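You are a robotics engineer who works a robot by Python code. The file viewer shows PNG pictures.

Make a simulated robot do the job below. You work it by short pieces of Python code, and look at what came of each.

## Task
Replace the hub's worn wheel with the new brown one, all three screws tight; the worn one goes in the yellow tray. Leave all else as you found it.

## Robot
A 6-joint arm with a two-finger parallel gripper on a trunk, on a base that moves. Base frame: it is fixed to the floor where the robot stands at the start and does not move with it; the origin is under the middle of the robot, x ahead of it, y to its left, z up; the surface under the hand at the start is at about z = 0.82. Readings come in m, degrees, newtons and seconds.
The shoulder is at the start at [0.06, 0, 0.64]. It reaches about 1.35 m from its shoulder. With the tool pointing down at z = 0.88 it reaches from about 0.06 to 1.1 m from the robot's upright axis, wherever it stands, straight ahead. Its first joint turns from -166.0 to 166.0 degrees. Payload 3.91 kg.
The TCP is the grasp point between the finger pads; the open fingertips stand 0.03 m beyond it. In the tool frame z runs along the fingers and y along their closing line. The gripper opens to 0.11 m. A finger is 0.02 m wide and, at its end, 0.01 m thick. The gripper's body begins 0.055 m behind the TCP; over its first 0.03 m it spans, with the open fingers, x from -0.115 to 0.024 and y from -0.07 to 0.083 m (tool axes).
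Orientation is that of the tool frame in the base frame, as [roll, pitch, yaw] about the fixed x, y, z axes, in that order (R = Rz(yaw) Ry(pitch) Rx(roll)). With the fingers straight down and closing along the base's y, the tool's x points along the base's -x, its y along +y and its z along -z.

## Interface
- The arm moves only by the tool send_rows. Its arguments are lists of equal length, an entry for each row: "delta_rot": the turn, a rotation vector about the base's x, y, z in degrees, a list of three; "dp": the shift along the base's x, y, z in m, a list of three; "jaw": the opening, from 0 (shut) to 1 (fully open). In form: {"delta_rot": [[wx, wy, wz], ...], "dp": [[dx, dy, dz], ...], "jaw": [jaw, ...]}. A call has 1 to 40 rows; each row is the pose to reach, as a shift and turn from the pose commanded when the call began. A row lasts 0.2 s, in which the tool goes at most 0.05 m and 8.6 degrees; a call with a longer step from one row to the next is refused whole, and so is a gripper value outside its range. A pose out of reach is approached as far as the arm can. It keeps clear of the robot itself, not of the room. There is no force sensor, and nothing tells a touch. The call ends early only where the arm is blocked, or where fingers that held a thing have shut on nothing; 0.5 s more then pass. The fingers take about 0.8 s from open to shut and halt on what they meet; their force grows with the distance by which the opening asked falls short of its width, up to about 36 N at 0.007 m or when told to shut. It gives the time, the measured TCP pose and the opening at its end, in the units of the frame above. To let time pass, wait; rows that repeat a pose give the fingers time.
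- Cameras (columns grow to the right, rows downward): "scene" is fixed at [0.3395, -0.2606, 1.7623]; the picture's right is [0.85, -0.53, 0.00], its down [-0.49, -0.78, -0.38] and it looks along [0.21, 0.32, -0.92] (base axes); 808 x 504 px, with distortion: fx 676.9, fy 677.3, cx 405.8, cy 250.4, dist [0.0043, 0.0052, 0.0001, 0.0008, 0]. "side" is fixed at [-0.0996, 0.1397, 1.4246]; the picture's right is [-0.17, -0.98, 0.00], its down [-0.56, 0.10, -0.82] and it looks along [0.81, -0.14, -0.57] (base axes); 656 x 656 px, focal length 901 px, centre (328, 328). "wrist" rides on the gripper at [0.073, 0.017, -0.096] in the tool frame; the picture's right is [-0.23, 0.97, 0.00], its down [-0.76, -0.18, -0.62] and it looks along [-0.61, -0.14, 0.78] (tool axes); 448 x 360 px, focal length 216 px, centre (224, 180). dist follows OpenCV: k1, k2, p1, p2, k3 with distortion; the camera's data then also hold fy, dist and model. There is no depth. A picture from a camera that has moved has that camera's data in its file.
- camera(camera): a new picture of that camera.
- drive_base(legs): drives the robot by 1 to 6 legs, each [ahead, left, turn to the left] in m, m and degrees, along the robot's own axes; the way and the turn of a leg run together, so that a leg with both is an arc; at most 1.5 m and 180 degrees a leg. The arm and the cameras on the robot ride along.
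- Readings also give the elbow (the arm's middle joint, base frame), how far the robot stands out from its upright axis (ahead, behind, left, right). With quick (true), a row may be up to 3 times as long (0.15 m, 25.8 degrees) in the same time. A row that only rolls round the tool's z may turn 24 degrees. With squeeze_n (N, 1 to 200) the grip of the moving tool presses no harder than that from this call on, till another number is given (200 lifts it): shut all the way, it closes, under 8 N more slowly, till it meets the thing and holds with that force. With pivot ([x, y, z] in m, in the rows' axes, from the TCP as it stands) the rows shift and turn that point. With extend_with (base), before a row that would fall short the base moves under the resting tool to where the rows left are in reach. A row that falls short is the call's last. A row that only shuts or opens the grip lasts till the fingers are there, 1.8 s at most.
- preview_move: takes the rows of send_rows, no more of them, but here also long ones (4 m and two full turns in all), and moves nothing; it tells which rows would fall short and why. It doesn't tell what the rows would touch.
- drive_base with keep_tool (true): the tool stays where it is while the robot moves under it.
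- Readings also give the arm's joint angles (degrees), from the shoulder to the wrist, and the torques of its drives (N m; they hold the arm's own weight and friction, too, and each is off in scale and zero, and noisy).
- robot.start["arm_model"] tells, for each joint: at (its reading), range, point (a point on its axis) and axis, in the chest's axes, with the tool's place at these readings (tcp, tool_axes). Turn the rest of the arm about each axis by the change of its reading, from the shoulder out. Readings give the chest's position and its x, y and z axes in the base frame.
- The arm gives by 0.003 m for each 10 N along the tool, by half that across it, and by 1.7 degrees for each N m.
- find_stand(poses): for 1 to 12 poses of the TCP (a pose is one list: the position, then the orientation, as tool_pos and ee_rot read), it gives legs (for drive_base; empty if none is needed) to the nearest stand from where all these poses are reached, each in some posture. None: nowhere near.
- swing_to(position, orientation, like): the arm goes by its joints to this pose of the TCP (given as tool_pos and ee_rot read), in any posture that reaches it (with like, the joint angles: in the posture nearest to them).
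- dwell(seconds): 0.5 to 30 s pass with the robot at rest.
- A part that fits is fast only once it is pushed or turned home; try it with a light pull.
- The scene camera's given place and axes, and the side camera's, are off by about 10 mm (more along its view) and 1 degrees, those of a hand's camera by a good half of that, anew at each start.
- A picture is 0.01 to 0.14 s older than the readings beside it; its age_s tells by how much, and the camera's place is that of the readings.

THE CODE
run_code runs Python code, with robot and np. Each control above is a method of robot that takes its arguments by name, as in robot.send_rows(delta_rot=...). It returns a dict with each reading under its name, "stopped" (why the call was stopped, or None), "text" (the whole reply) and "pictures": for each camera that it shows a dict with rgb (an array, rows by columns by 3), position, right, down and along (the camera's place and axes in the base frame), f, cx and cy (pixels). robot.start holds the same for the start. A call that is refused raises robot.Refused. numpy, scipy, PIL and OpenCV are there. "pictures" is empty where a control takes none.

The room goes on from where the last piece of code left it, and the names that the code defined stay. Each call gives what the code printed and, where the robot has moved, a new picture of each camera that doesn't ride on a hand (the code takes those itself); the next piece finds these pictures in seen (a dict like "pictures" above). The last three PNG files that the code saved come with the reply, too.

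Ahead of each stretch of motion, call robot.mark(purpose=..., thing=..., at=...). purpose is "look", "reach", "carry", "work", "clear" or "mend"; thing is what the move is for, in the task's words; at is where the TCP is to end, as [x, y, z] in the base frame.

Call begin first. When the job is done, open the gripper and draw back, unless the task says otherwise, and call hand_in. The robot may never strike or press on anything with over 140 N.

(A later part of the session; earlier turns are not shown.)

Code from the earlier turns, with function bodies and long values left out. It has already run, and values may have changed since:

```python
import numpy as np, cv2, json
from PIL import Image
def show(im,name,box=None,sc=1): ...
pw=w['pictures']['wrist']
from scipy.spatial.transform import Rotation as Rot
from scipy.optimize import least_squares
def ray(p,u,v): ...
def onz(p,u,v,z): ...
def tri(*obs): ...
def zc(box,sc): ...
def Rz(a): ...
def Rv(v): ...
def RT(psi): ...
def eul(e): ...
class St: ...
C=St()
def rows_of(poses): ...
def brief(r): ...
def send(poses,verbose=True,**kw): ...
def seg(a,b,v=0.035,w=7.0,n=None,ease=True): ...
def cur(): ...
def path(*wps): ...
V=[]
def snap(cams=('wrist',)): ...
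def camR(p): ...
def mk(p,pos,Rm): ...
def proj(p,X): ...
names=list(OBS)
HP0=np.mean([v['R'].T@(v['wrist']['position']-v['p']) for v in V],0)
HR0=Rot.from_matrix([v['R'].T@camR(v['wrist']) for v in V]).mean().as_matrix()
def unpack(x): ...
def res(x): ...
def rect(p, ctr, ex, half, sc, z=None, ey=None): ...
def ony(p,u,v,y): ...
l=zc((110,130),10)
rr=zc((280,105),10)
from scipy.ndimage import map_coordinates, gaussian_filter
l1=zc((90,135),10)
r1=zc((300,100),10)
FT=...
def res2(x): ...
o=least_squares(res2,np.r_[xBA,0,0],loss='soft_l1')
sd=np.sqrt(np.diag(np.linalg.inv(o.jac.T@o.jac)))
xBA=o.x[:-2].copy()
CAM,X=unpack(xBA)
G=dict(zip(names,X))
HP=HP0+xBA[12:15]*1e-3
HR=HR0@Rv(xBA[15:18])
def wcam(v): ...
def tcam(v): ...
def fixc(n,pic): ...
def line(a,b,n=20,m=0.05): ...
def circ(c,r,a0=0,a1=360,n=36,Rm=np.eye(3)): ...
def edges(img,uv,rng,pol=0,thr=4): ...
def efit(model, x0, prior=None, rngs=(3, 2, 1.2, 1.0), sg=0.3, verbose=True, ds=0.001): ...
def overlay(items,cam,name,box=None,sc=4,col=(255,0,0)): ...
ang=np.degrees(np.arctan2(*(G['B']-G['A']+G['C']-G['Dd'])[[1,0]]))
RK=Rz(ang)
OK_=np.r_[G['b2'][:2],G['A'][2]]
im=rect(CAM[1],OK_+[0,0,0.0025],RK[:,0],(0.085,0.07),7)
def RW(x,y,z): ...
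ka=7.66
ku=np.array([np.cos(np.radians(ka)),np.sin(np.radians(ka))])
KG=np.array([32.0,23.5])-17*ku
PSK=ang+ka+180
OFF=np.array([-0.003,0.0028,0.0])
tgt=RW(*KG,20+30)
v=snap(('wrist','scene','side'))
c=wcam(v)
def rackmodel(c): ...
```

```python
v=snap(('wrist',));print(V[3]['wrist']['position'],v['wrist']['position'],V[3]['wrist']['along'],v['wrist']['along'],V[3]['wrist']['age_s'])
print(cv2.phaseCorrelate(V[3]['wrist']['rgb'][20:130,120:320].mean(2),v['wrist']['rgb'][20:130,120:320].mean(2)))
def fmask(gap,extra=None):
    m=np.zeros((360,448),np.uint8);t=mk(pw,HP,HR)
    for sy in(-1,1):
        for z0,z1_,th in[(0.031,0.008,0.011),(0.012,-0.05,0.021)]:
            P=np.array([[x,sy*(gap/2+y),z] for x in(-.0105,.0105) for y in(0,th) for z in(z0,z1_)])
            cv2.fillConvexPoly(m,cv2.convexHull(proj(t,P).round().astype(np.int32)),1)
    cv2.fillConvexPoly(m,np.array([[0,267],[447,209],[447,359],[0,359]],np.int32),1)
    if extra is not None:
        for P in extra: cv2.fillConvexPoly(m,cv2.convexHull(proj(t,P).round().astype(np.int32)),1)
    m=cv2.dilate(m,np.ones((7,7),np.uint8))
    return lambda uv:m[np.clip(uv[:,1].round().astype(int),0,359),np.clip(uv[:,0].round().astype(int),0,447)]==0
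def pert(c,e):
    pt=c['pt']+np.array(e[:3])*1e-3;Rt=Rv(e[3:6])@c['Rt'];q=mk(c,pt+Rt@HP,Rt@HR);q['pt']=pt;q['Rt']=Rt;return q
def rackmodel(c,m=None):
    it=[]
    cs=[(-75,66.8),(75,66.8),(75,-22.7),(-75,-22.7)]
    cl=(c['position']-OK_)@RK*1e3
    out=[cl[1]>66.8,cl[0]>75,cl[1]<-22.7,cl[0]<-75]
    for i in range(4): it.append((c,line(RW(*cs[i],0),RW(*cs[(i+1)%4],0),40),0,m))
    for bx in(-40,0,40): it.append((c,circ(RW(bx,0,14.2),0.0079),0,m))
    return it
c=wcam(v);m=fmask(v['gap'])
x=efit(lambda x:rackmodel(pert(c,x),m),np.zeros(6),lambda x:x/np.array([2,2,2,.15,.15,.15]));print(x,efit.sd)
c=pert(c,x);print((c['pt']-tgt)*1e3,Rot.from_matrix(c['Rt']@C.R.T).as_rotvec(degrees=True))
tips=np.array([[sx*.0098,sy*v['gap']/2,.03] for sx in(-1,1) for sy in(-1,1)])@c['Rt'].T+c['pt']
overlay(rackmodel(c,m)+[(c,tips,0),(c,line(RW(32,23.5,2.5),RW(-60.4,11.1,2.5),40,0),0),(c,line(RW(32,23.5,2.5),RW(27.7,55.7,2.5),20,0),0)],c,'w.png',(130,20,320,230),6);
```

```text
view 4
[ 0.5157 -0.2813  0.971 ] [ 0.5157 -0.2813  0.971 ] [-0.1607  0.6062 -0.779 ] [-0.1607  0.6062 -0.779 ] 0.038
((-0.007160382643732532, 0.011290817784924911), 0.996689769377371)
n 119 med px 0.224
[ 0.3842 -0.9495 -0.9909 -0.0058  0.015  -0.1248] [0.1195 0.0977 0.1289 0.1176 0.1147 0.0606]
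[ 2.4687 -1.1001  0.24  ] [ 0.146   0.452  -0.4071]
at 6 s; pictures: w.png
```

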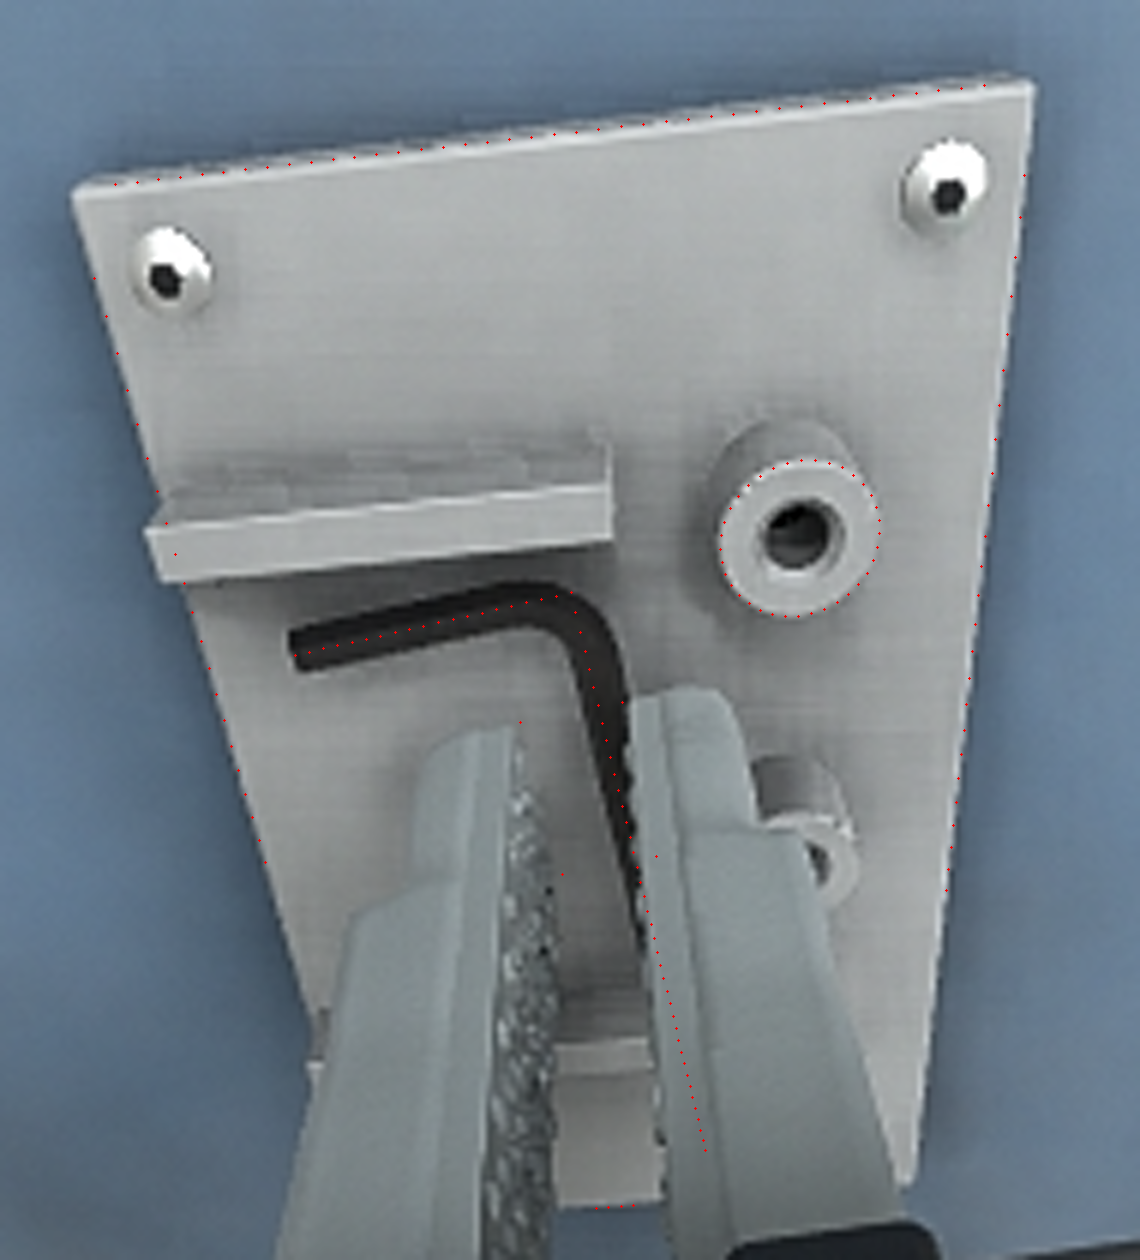

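```python
def fingeredges(t,gap,w,g0,tap=0):
    it=[]
    for sy in(-1,1):
        y=sy*(gap/2+g0)
        it.append((t,line([w,y,.029],[w+tap*0.06,y,-.031],30,0.0),0))
        it.append((t,line([w,y+sy*0.0005,.03],[w,y+sy*0.0028,.03],4,0.0),0))
        if sy*(y-t['position'][1])>0.02:
            it.append((t,line([w,y,.03],[-w,y,.03],16,0.1),0))
            it.append((t,line([-w,y,.028],[-w-tap*0.04,y,-.01],24,0.0),0))
    return it
VI=[0,1,2,4];MS={i:fmask(V[i]['gap']) for i in VI};WC={i:wcam(V[i]) for i in VI}
OK0=OK_.copy();ang0=ang;HPa=HP.copy();HRa=HR.copy()
def setg(x):
    global HP,HR,OK_,RK
    HP=HPa+x[:3]*1e-3;HR=HRa@Rv(x[3:6]);OK_=OK0+x[6:9]*1e-3;RK=Rz(ang0+x[9])
def mdl(x):
    setg(x);it=[]
    for k,i in enumerate(VI):
        it+=rackmodel(pert(WC[i],x[13+6*k:19+6*k]),MS[i])
        it+=fingeredges(tcam(V[i]),V[i]['gap'],0.01+x[10]*1e-3,x[11]*1e-3,x[12]*0.01)
    return it
sg_=np.r_[[3]*3,[.4]*3,[5]*3,1,1,1,1,([.5]*3+[.08]*3)*4]
x=efit(mdl,np.zeros(37),lambda x:x/sg_);setg(x)
print(x[:13],efit.sd[:13]);print(x[13:].reshape(-1,6));print(HP,OK_)
its=mdl(x)
overlay(its,WC[2],'a.png',(60,0,420,260),3.5);overlay(its,WC[4],'w.png',(130,20,320,250),5);
c=pert(WC[4],x[-6:]);ang=ang0+x[9]
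print((c['pt']-RW(*KG,50))*1e3,Rot.from_matrix(c['Rt']@C.R.T).as_rotvec(degrees=True))
for k,i in enumerate(VI):
    c=pert(WC[i],x[13+6*k:19+6*k]);print((c['pt']-V[i]['cp'])*1e3,Rot.from_matrix(c['Rt']@V[i]['cR'].T).as_rotvec(degrees=True))
```

```text
n 1206 med px 0.125
[ 0.9444  0.6736 -1.3741 -0.1768 -0.1206 -0.0206 -0.1091 -0.4739  2.7703 -0.0048 -0.1994  0.7821 -0.011 ] [0.1213 0.0906 0.1431 0.0575 0.0382 0.0274 0.2972 0.328  0.3262 0.0635 0.042  0.0412 0.1332]
[[ 0.3549  1.0501 -0.0838  0.0628 -0.0197 -0.0065]
 [-0.4613  0.2606 -0.376   0.0469 -0.0034  0.067 ]
 [-0.0911 -0.4618  0.2367  0.016  -0.031  -0.0364]
 [ 0.1876 -0.7183  0.1879 -0.0555  0.0152 -0.0521]]
[ 0.0729  0.0136 -0.0924] [ 0.469  -0.2022  0.8273]
[ 2.3818 -0.3929 -1.3516] [ 0.096   0.4522 -0.3346]
[ 0.3182  1.4814 -0.2523] [ 0.114  -0.0528  0.0631]
[-0.1515  2.1096  0.0871] [ 0.0818 -0.0745  0.028 ]
[-3.1309  2.7106  0.1409] [-0.0242  0.0593 -0.0672]
[-0.7279  1.9311  1.4187] [ 0.096   0.4522 -0.3346]
at 6 s; pictures: a.png, w.png
```

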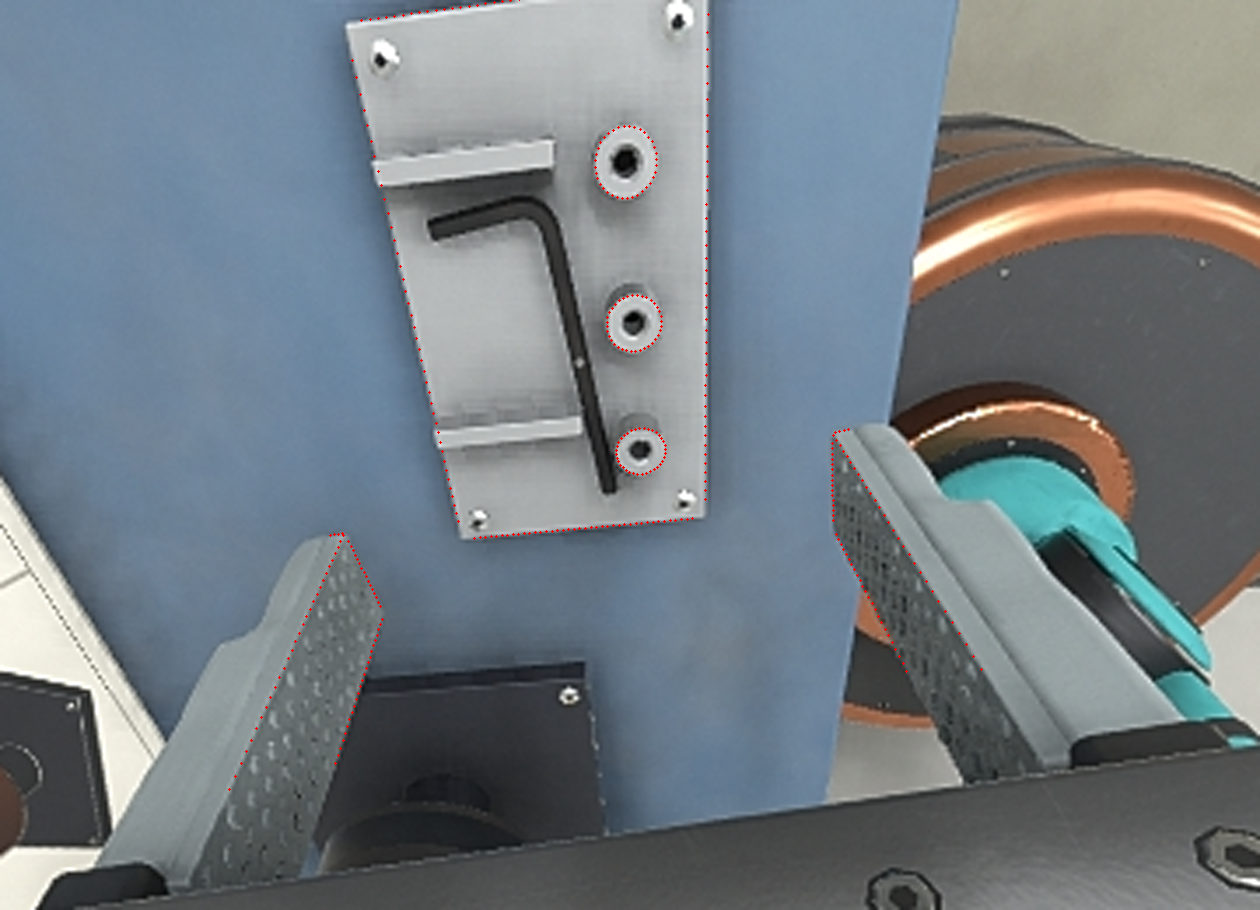

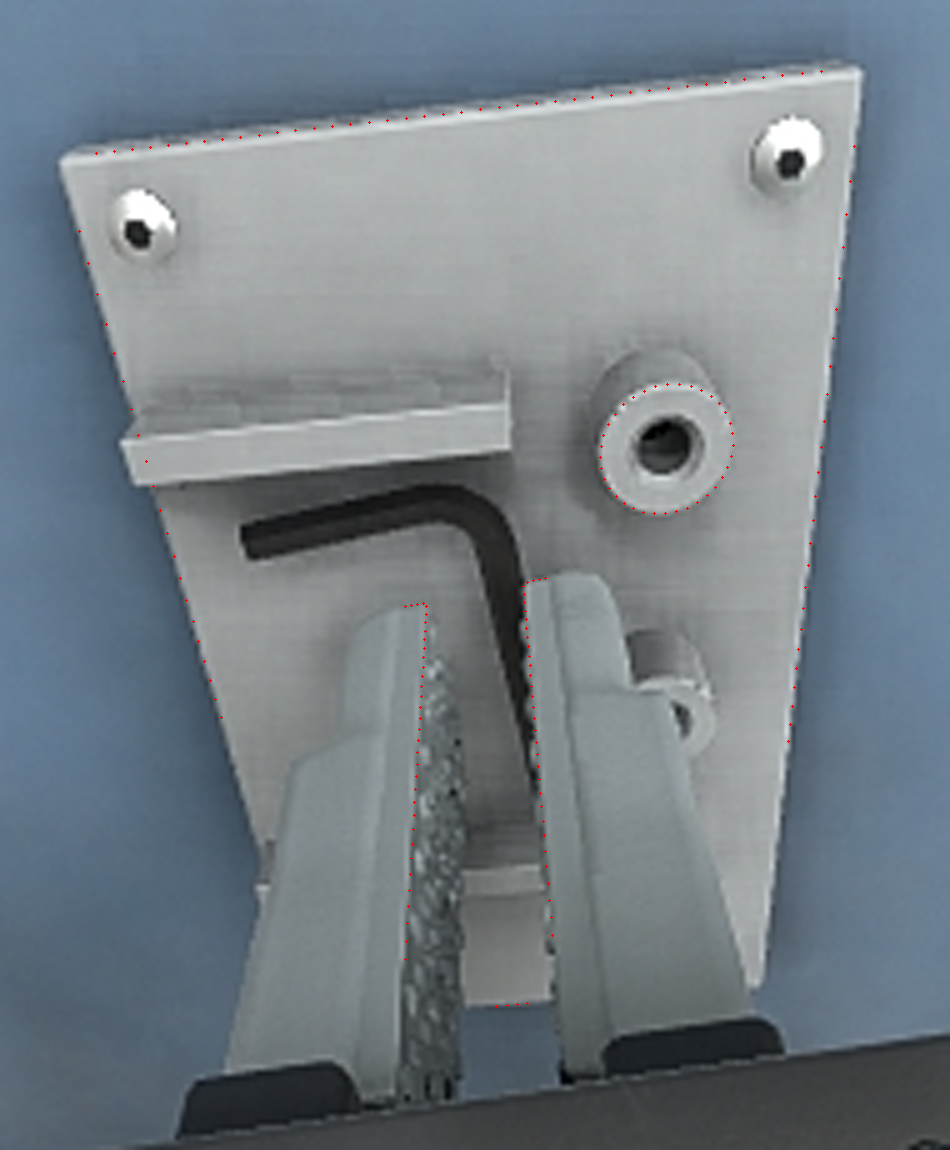

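```python
G0=0.00078
def locrack(v,extra=None,verbose=True):
    c=wcam(v);m=fmask(v['gap'],extra)
    x=efit(lambda x:rackmodel(pert(c,x),m),np.zeros(6),lambda x:x/np.array([1,1,1,.08,.08,.08]),verbose=verbose)
    c=pert(c,x);v['c']=c
    if verbose: print('vis-read',x,'true-cmd',(c['pt']-v['cp'])*1e3,Rot.from_matrix(c['Rt']@v['cR'].T).as_rotvec(degrees=True))
    return c
def T2W(c,p): return c['pt']+np.asarray(p)@c['Rt'].T
r=send(path(dict(p=C.p+[-0.002,0.0003,-0.011],n=2)))
v=snap();c=locrack(v)
KU=RK@np.r_[ku,0];KN=np.cross([0,0,1],KU)
e=(T2W(c,[0,0,.03])-RW(*KG,0))*1e3;print('tip err s,n,z',e@KU,e@KN,e[2])
overlay(rackmodel(c),c,'w.png',(130,20,320,250),5);
```

```text
t 7.1 pos [0.4938, -0.2095, 0.8647] err mm [-1.5  1.7  1.1] rot [179.7, 0.3, -62.6] erot [ 0.13  0.4  -0.28] gap 0.0108 stop None
   q [25.8, -8.6, 0.0, 120.5, -0.1, 68.4, -143.2] tau [1.3, -16.46, -2.02, -18.13, -0.1, 0.45, 0.13]
view 5
n 115 med px 0.168
vis-read [ 0.3779 -0.1556  0.7155 -0.0373  0.0316 -0.0635] true-cmd [-0.4102  1.7116  2.157 ] [ 0.0763  0.3731 -0.3427]
tip err s,n,z 0.47500890683164615 0.32025499525873374 8.387358543312073
at 7 s; pictures: scene, side, w.png
```

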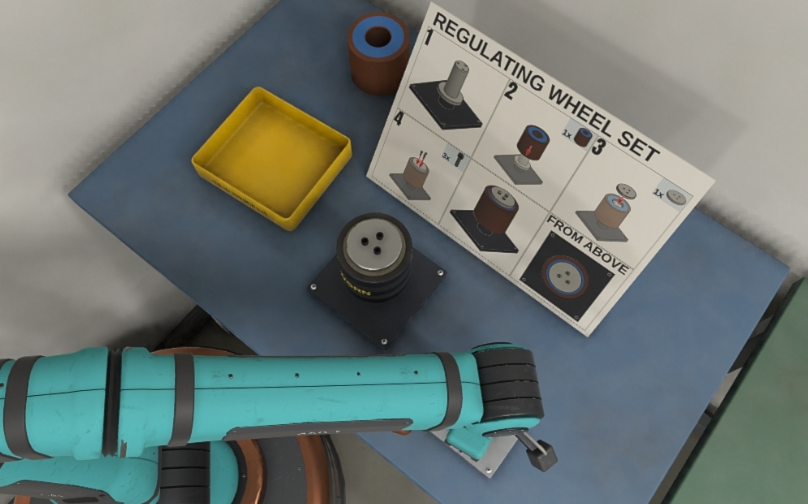

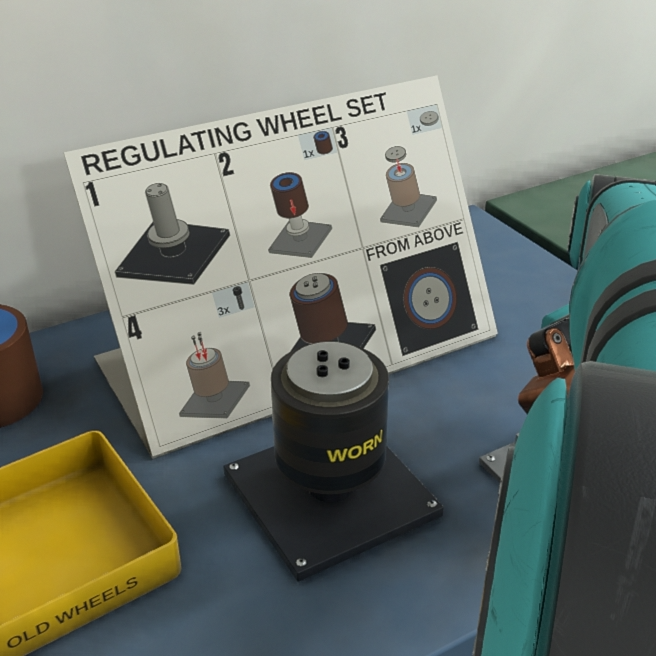

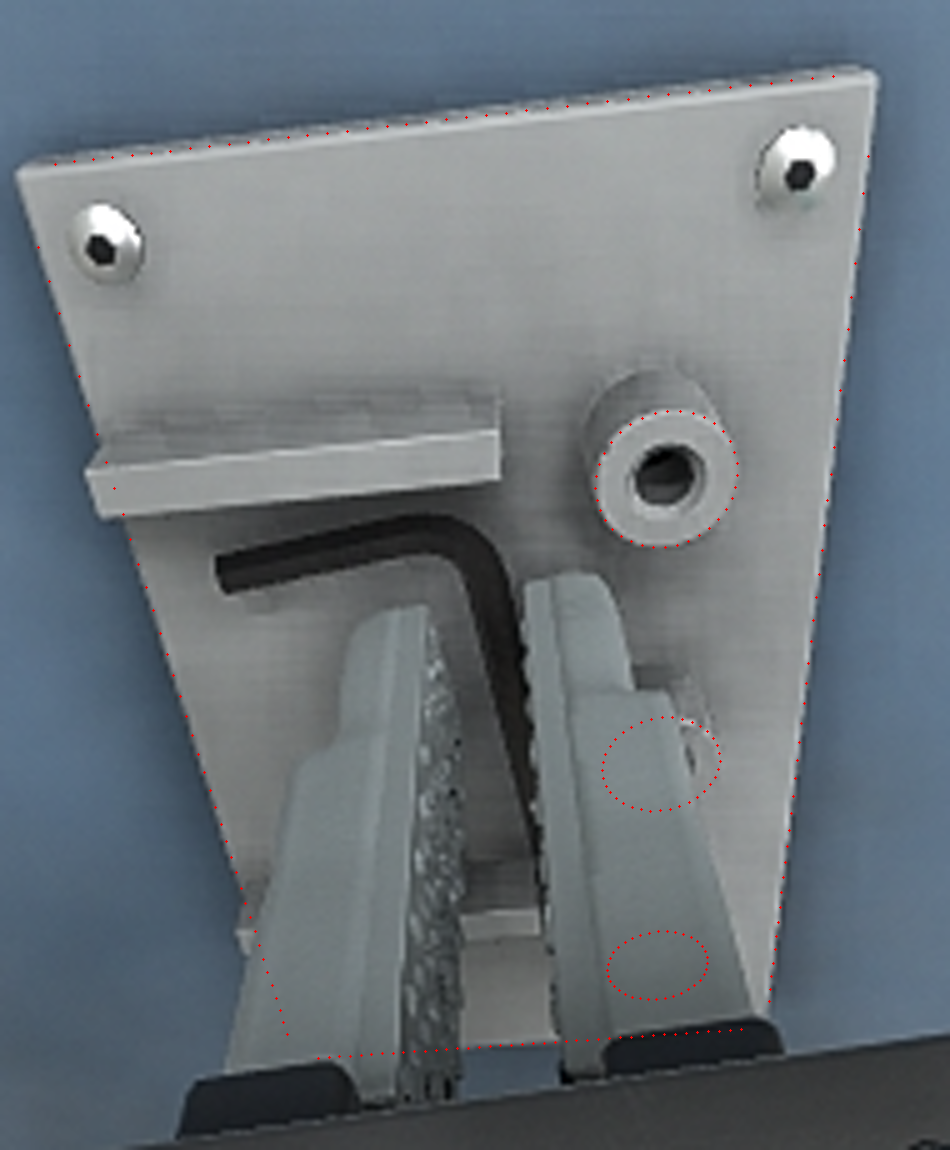

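```python
p=C.p+[0,0,-0.0083]-0.0003*KN-0.0003*KU
r=send(path(dict(p=p,n=2),dict(j=0,n=1)),squeeze_n=20)
v=snap();c=locrack(v)
e=(T2W(c,[0,0,.03])-RW(*KG,0))*1e3;print('tip err s,n,z',e@KU,e@KN,e[2])
overlay(rackmodel(c),c,'w.png',(130,20,320,250),5);
```

```text
t 8.6 pos [0.4939, -0.2088, 0.858] err mm [-1.   2.3  2.7] rot [179.9, 0.0, -62.2] erot [-0.05  0.09  0.12] gap 0.0049 stop None
   q [25.7, -8.6, 0.0, 121.3, 0.0, 67.3, -143.5] tau [0.64, -12.73, -2.19, -14.56, -0.12, 0.61, 0.25]
view 6
n 121 med px 0.146
vis-read [-0.598  -0.602   0.2926 -0.086   0.0093 -0.0249] true-cmd [-0.8897  2.4514  3.0431] [-0.1174  0.0396  0.1191]
tip err s,n,z -0.5314096114033594 0.04645213901829794 0.9728630896129742
at 9 s; pictures: scene, side, w.png
```

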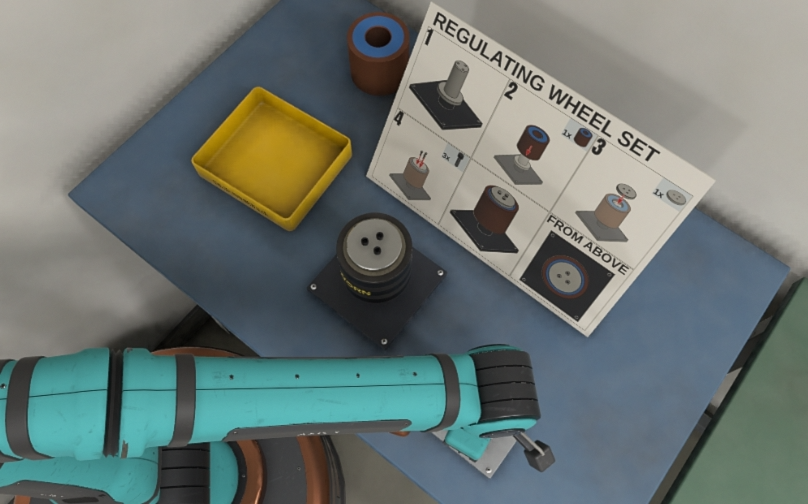

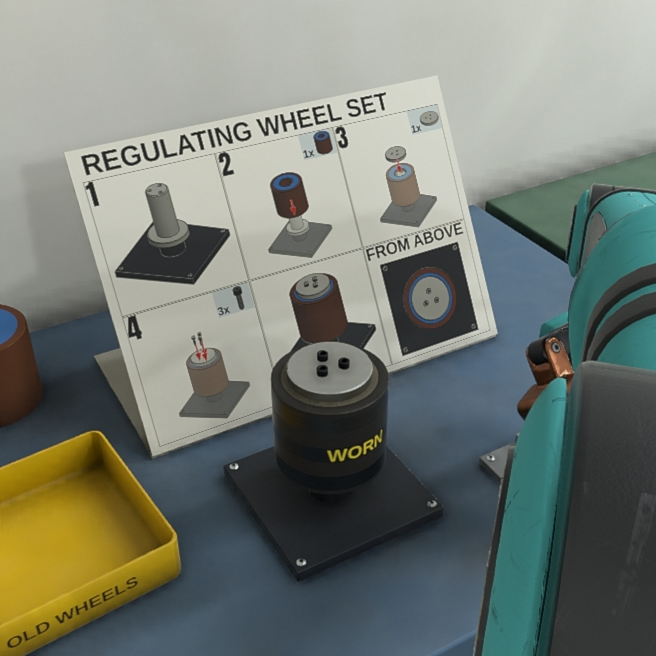

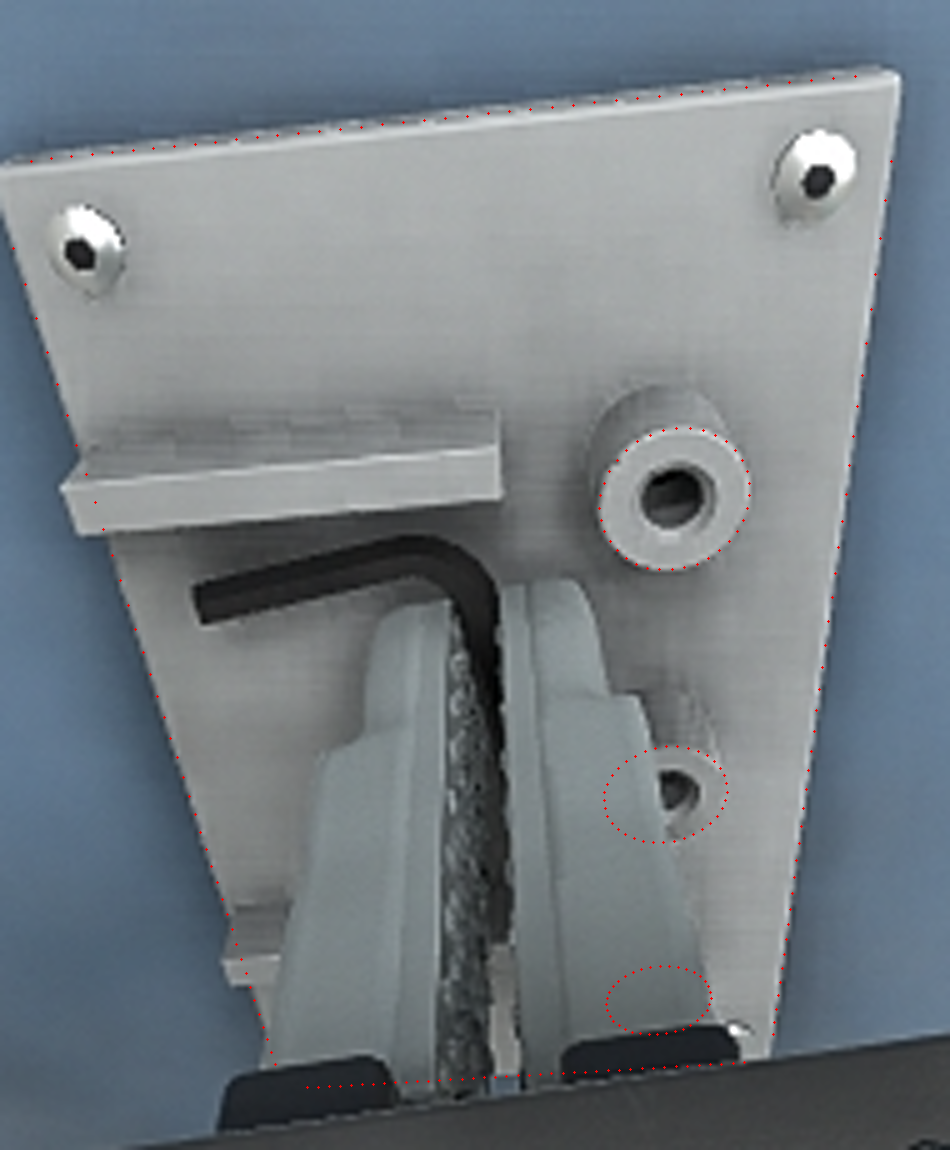

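```python
HC=np.array([0.4902,0.0402,0.970])
def az(a): return np.array([np.cos(np.radians(a)),np.sin(np.radians(a)),0])
tg=HC+0.018*az(320)+(0.0465-0.0175)*az(230)
robot.mark(purpose='carry',thing='hex key',at=list(tg+[0,0,0.032]))
r=send(path(dict(p=C.p+[0,0,0.03],n=3)))
v=snap();c=locrack(v)
show(v['wrist']['rgb'],'a.png',(130,20,320,250),4)
if r['finger_gap']>0.003:
    OFF=np.array([-0.001,0.002,0.001])
    r=send(path(dict(p=[0.493,-0.19,0.97],R=RT(100),n=3),dict(p=[0.49,-0.13,1.035],R=RT(78),n=3),dict(p=tg+[0,-0.01,0.07]-OFF,R=RT(50),n=5)))
    v=snap(('wrist','scene','side'));show(v['wrist']['rgb'],'w.png',(110,0,400,250),4)
```

```text
t 9.7 pos [0.4934, -0.2091, 0.8865] err mm [-1.5  2.   1.2] rot [179.9, 0.1, -62.2] erot [0.04 0.14 0.12] gap 0.005 stop None
   q [25.7, -9.4, 0.0, 119.0, 0.0, 70.5, -143.5] tau [0.11, -14.69, -2.03, -18.63, -0.19, 0.55, 0.19]
view 7
n 130 med px 0.14
vis-read [-0.3644  0.8381 -0.4505 -0.0229 -0.0299  0.0227] true-cmd [-1.2434  2.7125  1.011 ] [0.0234 0.0743 0.1281]
t 12.4 pos [0.483, -0.0039, 1.0371] err mm [-3.3  1.7 -1.9] rot [179.9, 0.0, -129.9] erot [0.06 0.08 0.1 ] gap 0.005 stop None
   q [0.5, -16.8, 0.0, 109.1, 0.0, 87.6, -50.6] tau [0.57, -8.94, -1.99, -19.59, -0.26, 0.43, 0.17]
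view 8
at 12 s; pictures: scene, side, a.png, w.png
```

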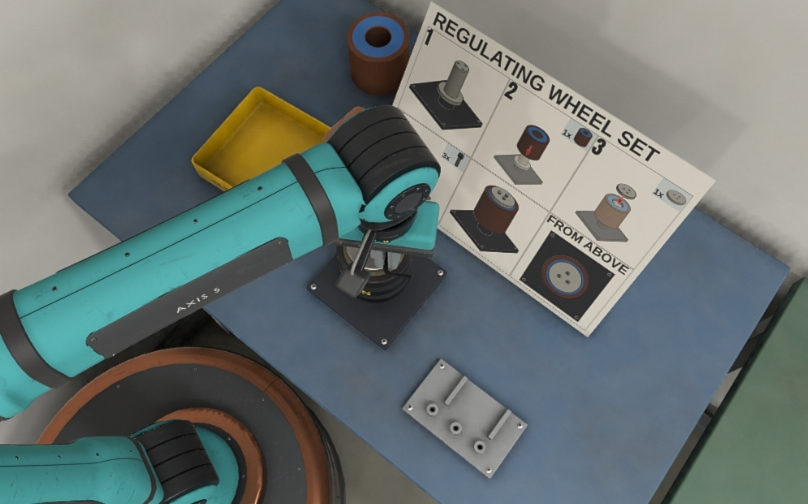

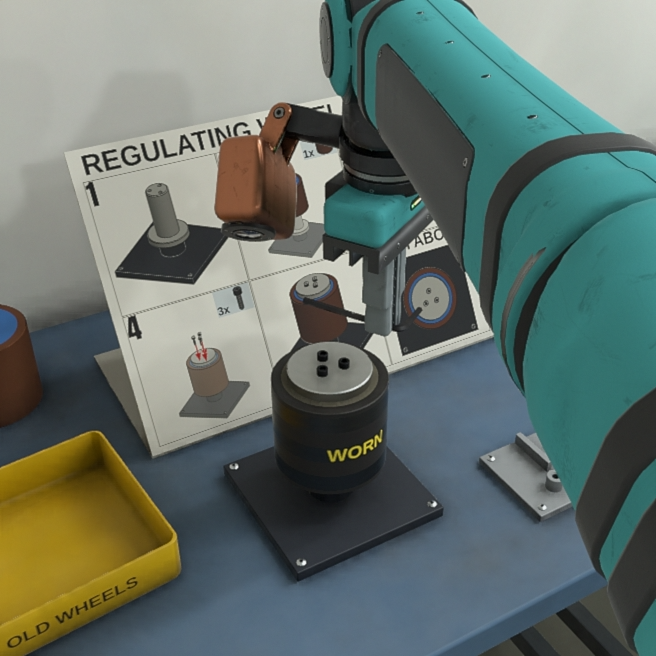

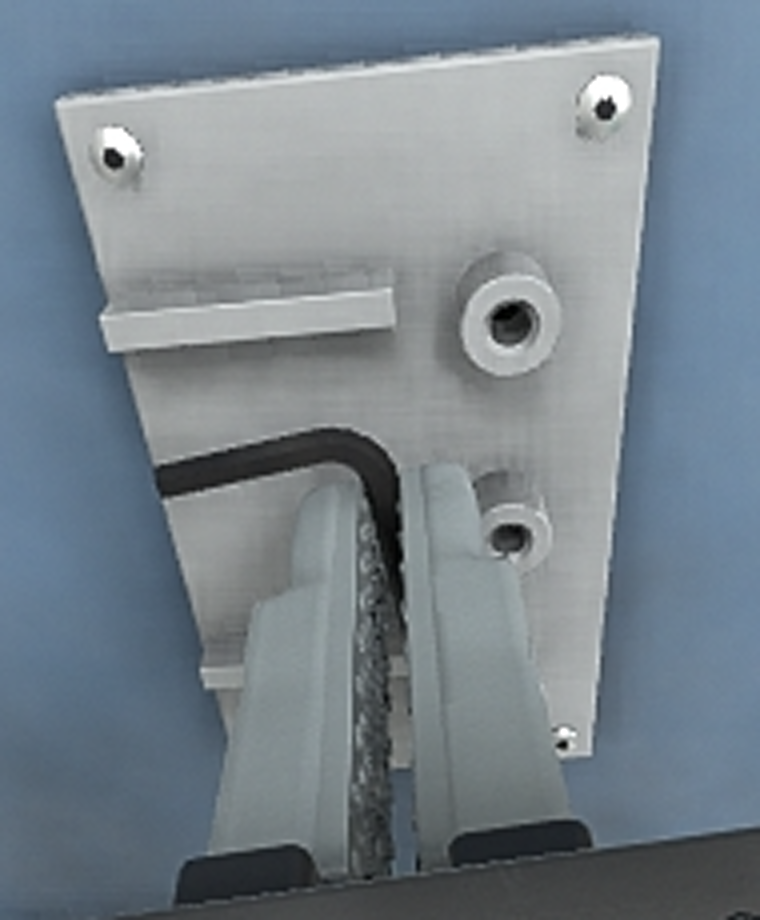

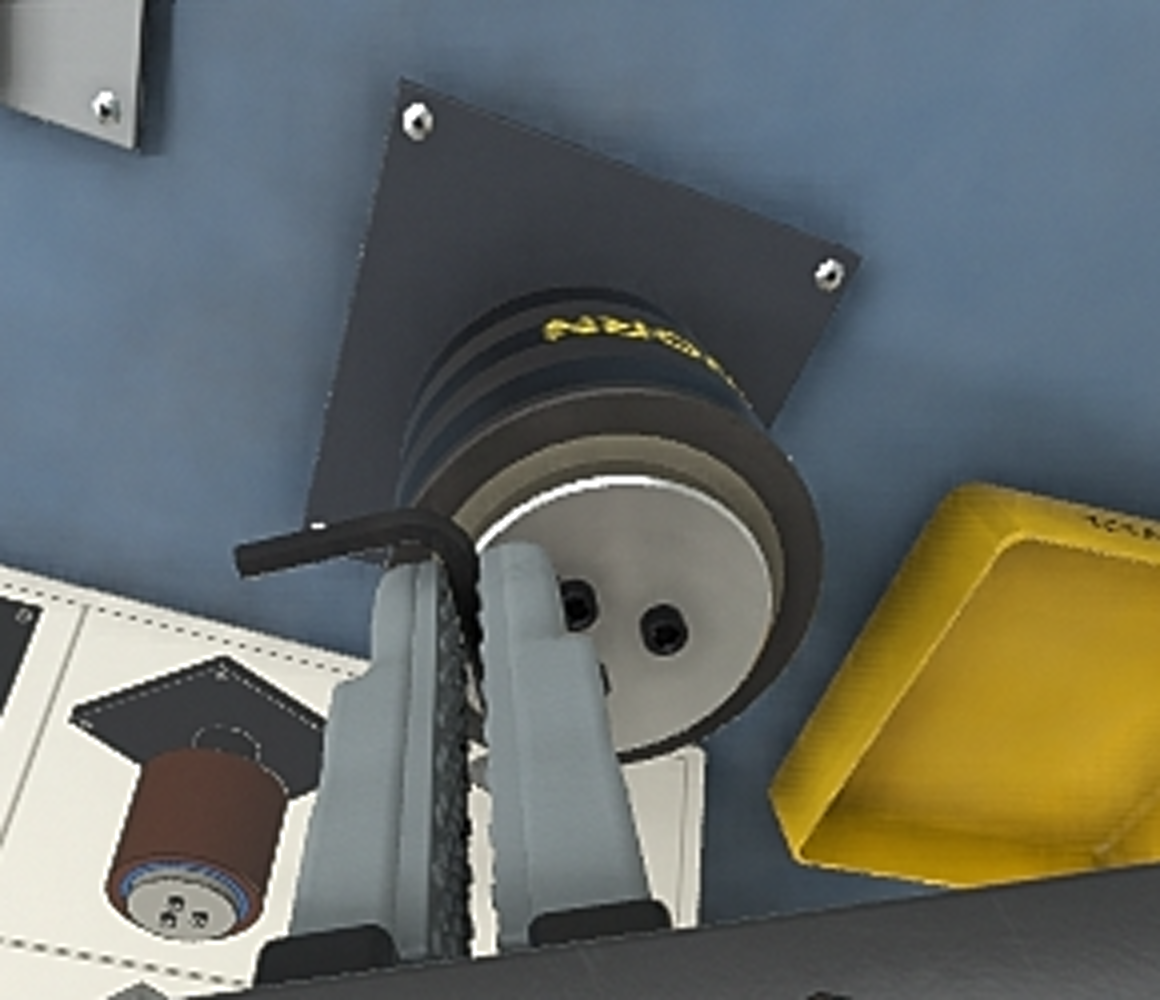

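```python
class Hb: pass
H=Hb()
def setH(x):
    H.c=np.array([0.4902,0.0402,0])+np.r_[x[:2],0]*1e-3;H.zp=0.8325+x[2]*1e-3;H.zc=0.970+x[3]*1e-3;H.rc=0.0325+x[4]*1e-3
    H.zw=0.961+x[5]*1e-3;H.rw=0.045+x[6]*1e-3;H.rb=0.037+x[7]*1e-3;H.rs=0.012+x[8]*1e-3;H.ph=20+x[9];H.hp=0.075+x[10]*1e-3;H.rh=0.005+x[11]*1e-3;H.hh=0.006+x[12]*1e-3
def Z(z): return np.array([0,0,z])
def scr(i): return H.c+H.rs*az(H.ph+120*i)
def cylsil(c,p,r,z0,z1,n=14):
    d=c['position']-p;a=np.degrees(np.arctan2(d[1],d[0]))
    return [circ(np.r_[p[:2],z1],r,a+95,a+275,n),circ(np.r_[p[:2],z0],r,a-80,a+90,n)]
def camaz(c): d=c['position']-H.c;return np.degrees(np.arctan2(d[1],d[0]))
def polymask(c,Ps,m0=None,dil=5):
    m=np.zeros(c['rgb'].shape[:2],np.uint8)
    for P in Ps: cv2.fillConvexPoly(m,cv2.convexHull(proj(c,P).round().astype(np.int32)),1)
    m=cv2.dilate(m,np.ones((dil,dil),np.uint8));h,w=m.shape
    def f(uv):
        o=m[np.clip(uv[:,1].round().astype(int),0,h-1),np.clip(uv[:,0].round().astype(int),0,w-1)]==0
        return o if m0 is None else o&m0(uv)
    return f
def wheelmask(c,m0=None): return polymask(c,[np.r_[circ(H.c+Z(H.zw),H.rw+.001),circ(H.c+Z(0.87),H.rw+.001),circ(H.c+Z(H.zc),H.rc)]],m0)
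def platemodel(c,mp):
    it=[];cl=(c['position']-H.c)@RK;h=H.hp
    cs=[(-h,h),(h,h),(h,-h),(-h,-h)];out=[cl[1]>h,cl[0]>h,cl[1]<-h,cl[0]<-h]
    for i in range(4):
        z=H.zp-(0.012 if out[i] else 0)
        it.append((c,line(H.c+RK@np.r_[cs[i],z],H.c+RK@np.r_[cs[(i+1)%4],z],30),0,mp))
    return it
def hubmodel(c,m=None,mp=None,screws=True,plate=True):
    a=camaz(c);it=[(c,circ(H.c+Z(H.zc),H.rc,n=90),0,m),(c,circ(H.c+Z(H.zw),H.rb,a-100,a+100,50),0,m),(c,circ(H.c+Z(H.zw),H.rw,a-125,a+125,50),0,m)]
    if plate: it+=platemodel(c,mp)
    if screws:
        for i in range(3):
            for P in cylsil(c,scr(i),H.rh,H.zc,H.zc+H.hh): it.append((c,P,0,m))
    return it
setH(np.zeros(13))
v=V[8];cw=wcam(v)
keyT=[np.array([[x,y,z] for x in(.014,.021) for y in(0.003,-.034) for z in(.025,.032)])]
mw=fmask(v['gap'],keyT);mwp=wheelmask(cw,mw)
sh=np.array([-0.0001,-0.0005,0.0028])
def fc(n,pic,e):
    b=CAM0[n];Rr=Rv(e[3:6]);ctr=np.array([0.49,0.04,0.97])
    return mk(pic,ctr+Rr@(b['position']+sh-ctr)+np.array(e[:3])*1e-3,Rr@b['Rm'])
CAM0=dict(CAM)
pS=V[0]['scene'];pS2=V[8]['scene'];pD=V[2]['side']
mS=wheelmask(fc('S',pS,np.zeros(6)));mD=wheelmask(fc('D',pD,np.zeros(6)))
mDr=lambda uv:(uv[:,0]<566)&(uv[:,1]<498)
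def mdl(x):
    setH(x);w=pert(cw,x[13:19])
    return hubmodel(w,mw,mwp)+rackmodel(w,mw)+hubmodel(fc('S',pS,x[19:25]),None,mS)+rackmodel(fc('S',pS2,x[19:25]))+hubmodel(fc('D',pD,x[25:31]),None,mD)+rackmodel(fc('D',pD,x[25:31]),mDr)
sg_=np.r_[[4]*13,[.6]*3,[.08]*3,([4]*3+[.4]*3)*2]
x=efit(mdl,np.zeros(31),lambda x:x/sg_,rngs=(4,3,2,1.2,1));its=mdl(x);xH=x.copy()
print(x[:13],efit.sd[:13]);print(x[13:].reshape(-1,6));print(vars(H))
overlay(its,cw,'w.png',(160,10,350,210),6);overlay(its,pD,'a.png',(220,320,450,590),4.5);overlay(its,pS,'b.png',(290,190,460,360),6);
```

```text
n 1222 med px 0.125
[-0.5549 -0.4234 -1.7498 -1.5191  3.7567 -1.6756 -3.8734 -3.2162  0.0604  0.1192 -0.4693 -0.7371  0.802 ] [0.2189 0.1407 0.3122 0.2801 0.0499 0.3001 0.0564 0.119  0.0578 0.2898 0.1    0.0571 0.1293]
[[-0.225   0.745   0.6038 -0.0451 -0.1446 -0.0558]
 [-0.051   0.3339 -3.7866 -0.0441 -0.1481  0.0907]
 [ 0.7506 -0.8398 -1.6235 -0.0424 -0.0818 -0.0297]]
{'c': array([0.4896, 0.0398, 0.    ]), 'zp': np.float64(0.8307502367428863), 'zc': np.float64(0.9684809180729005), 'rc': np.float64(0.03625669228407871), 'zw': np.float64(0.9593243738283269), 'rw': np.float64(0.0411265831222969), 'rb': np.float64(0.033783801749843405), 'rs': np.float64(0.012060354301959128), 'ph': np.float64(20.119246023540605), 'hp': np.float64(0.07453074982798008), 'rh': np.float64(0.0042629460045469185), 'hh': np.float64(0.006801980615690814)}
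at 12 s; pictures: w.png, a.png, b.png
```

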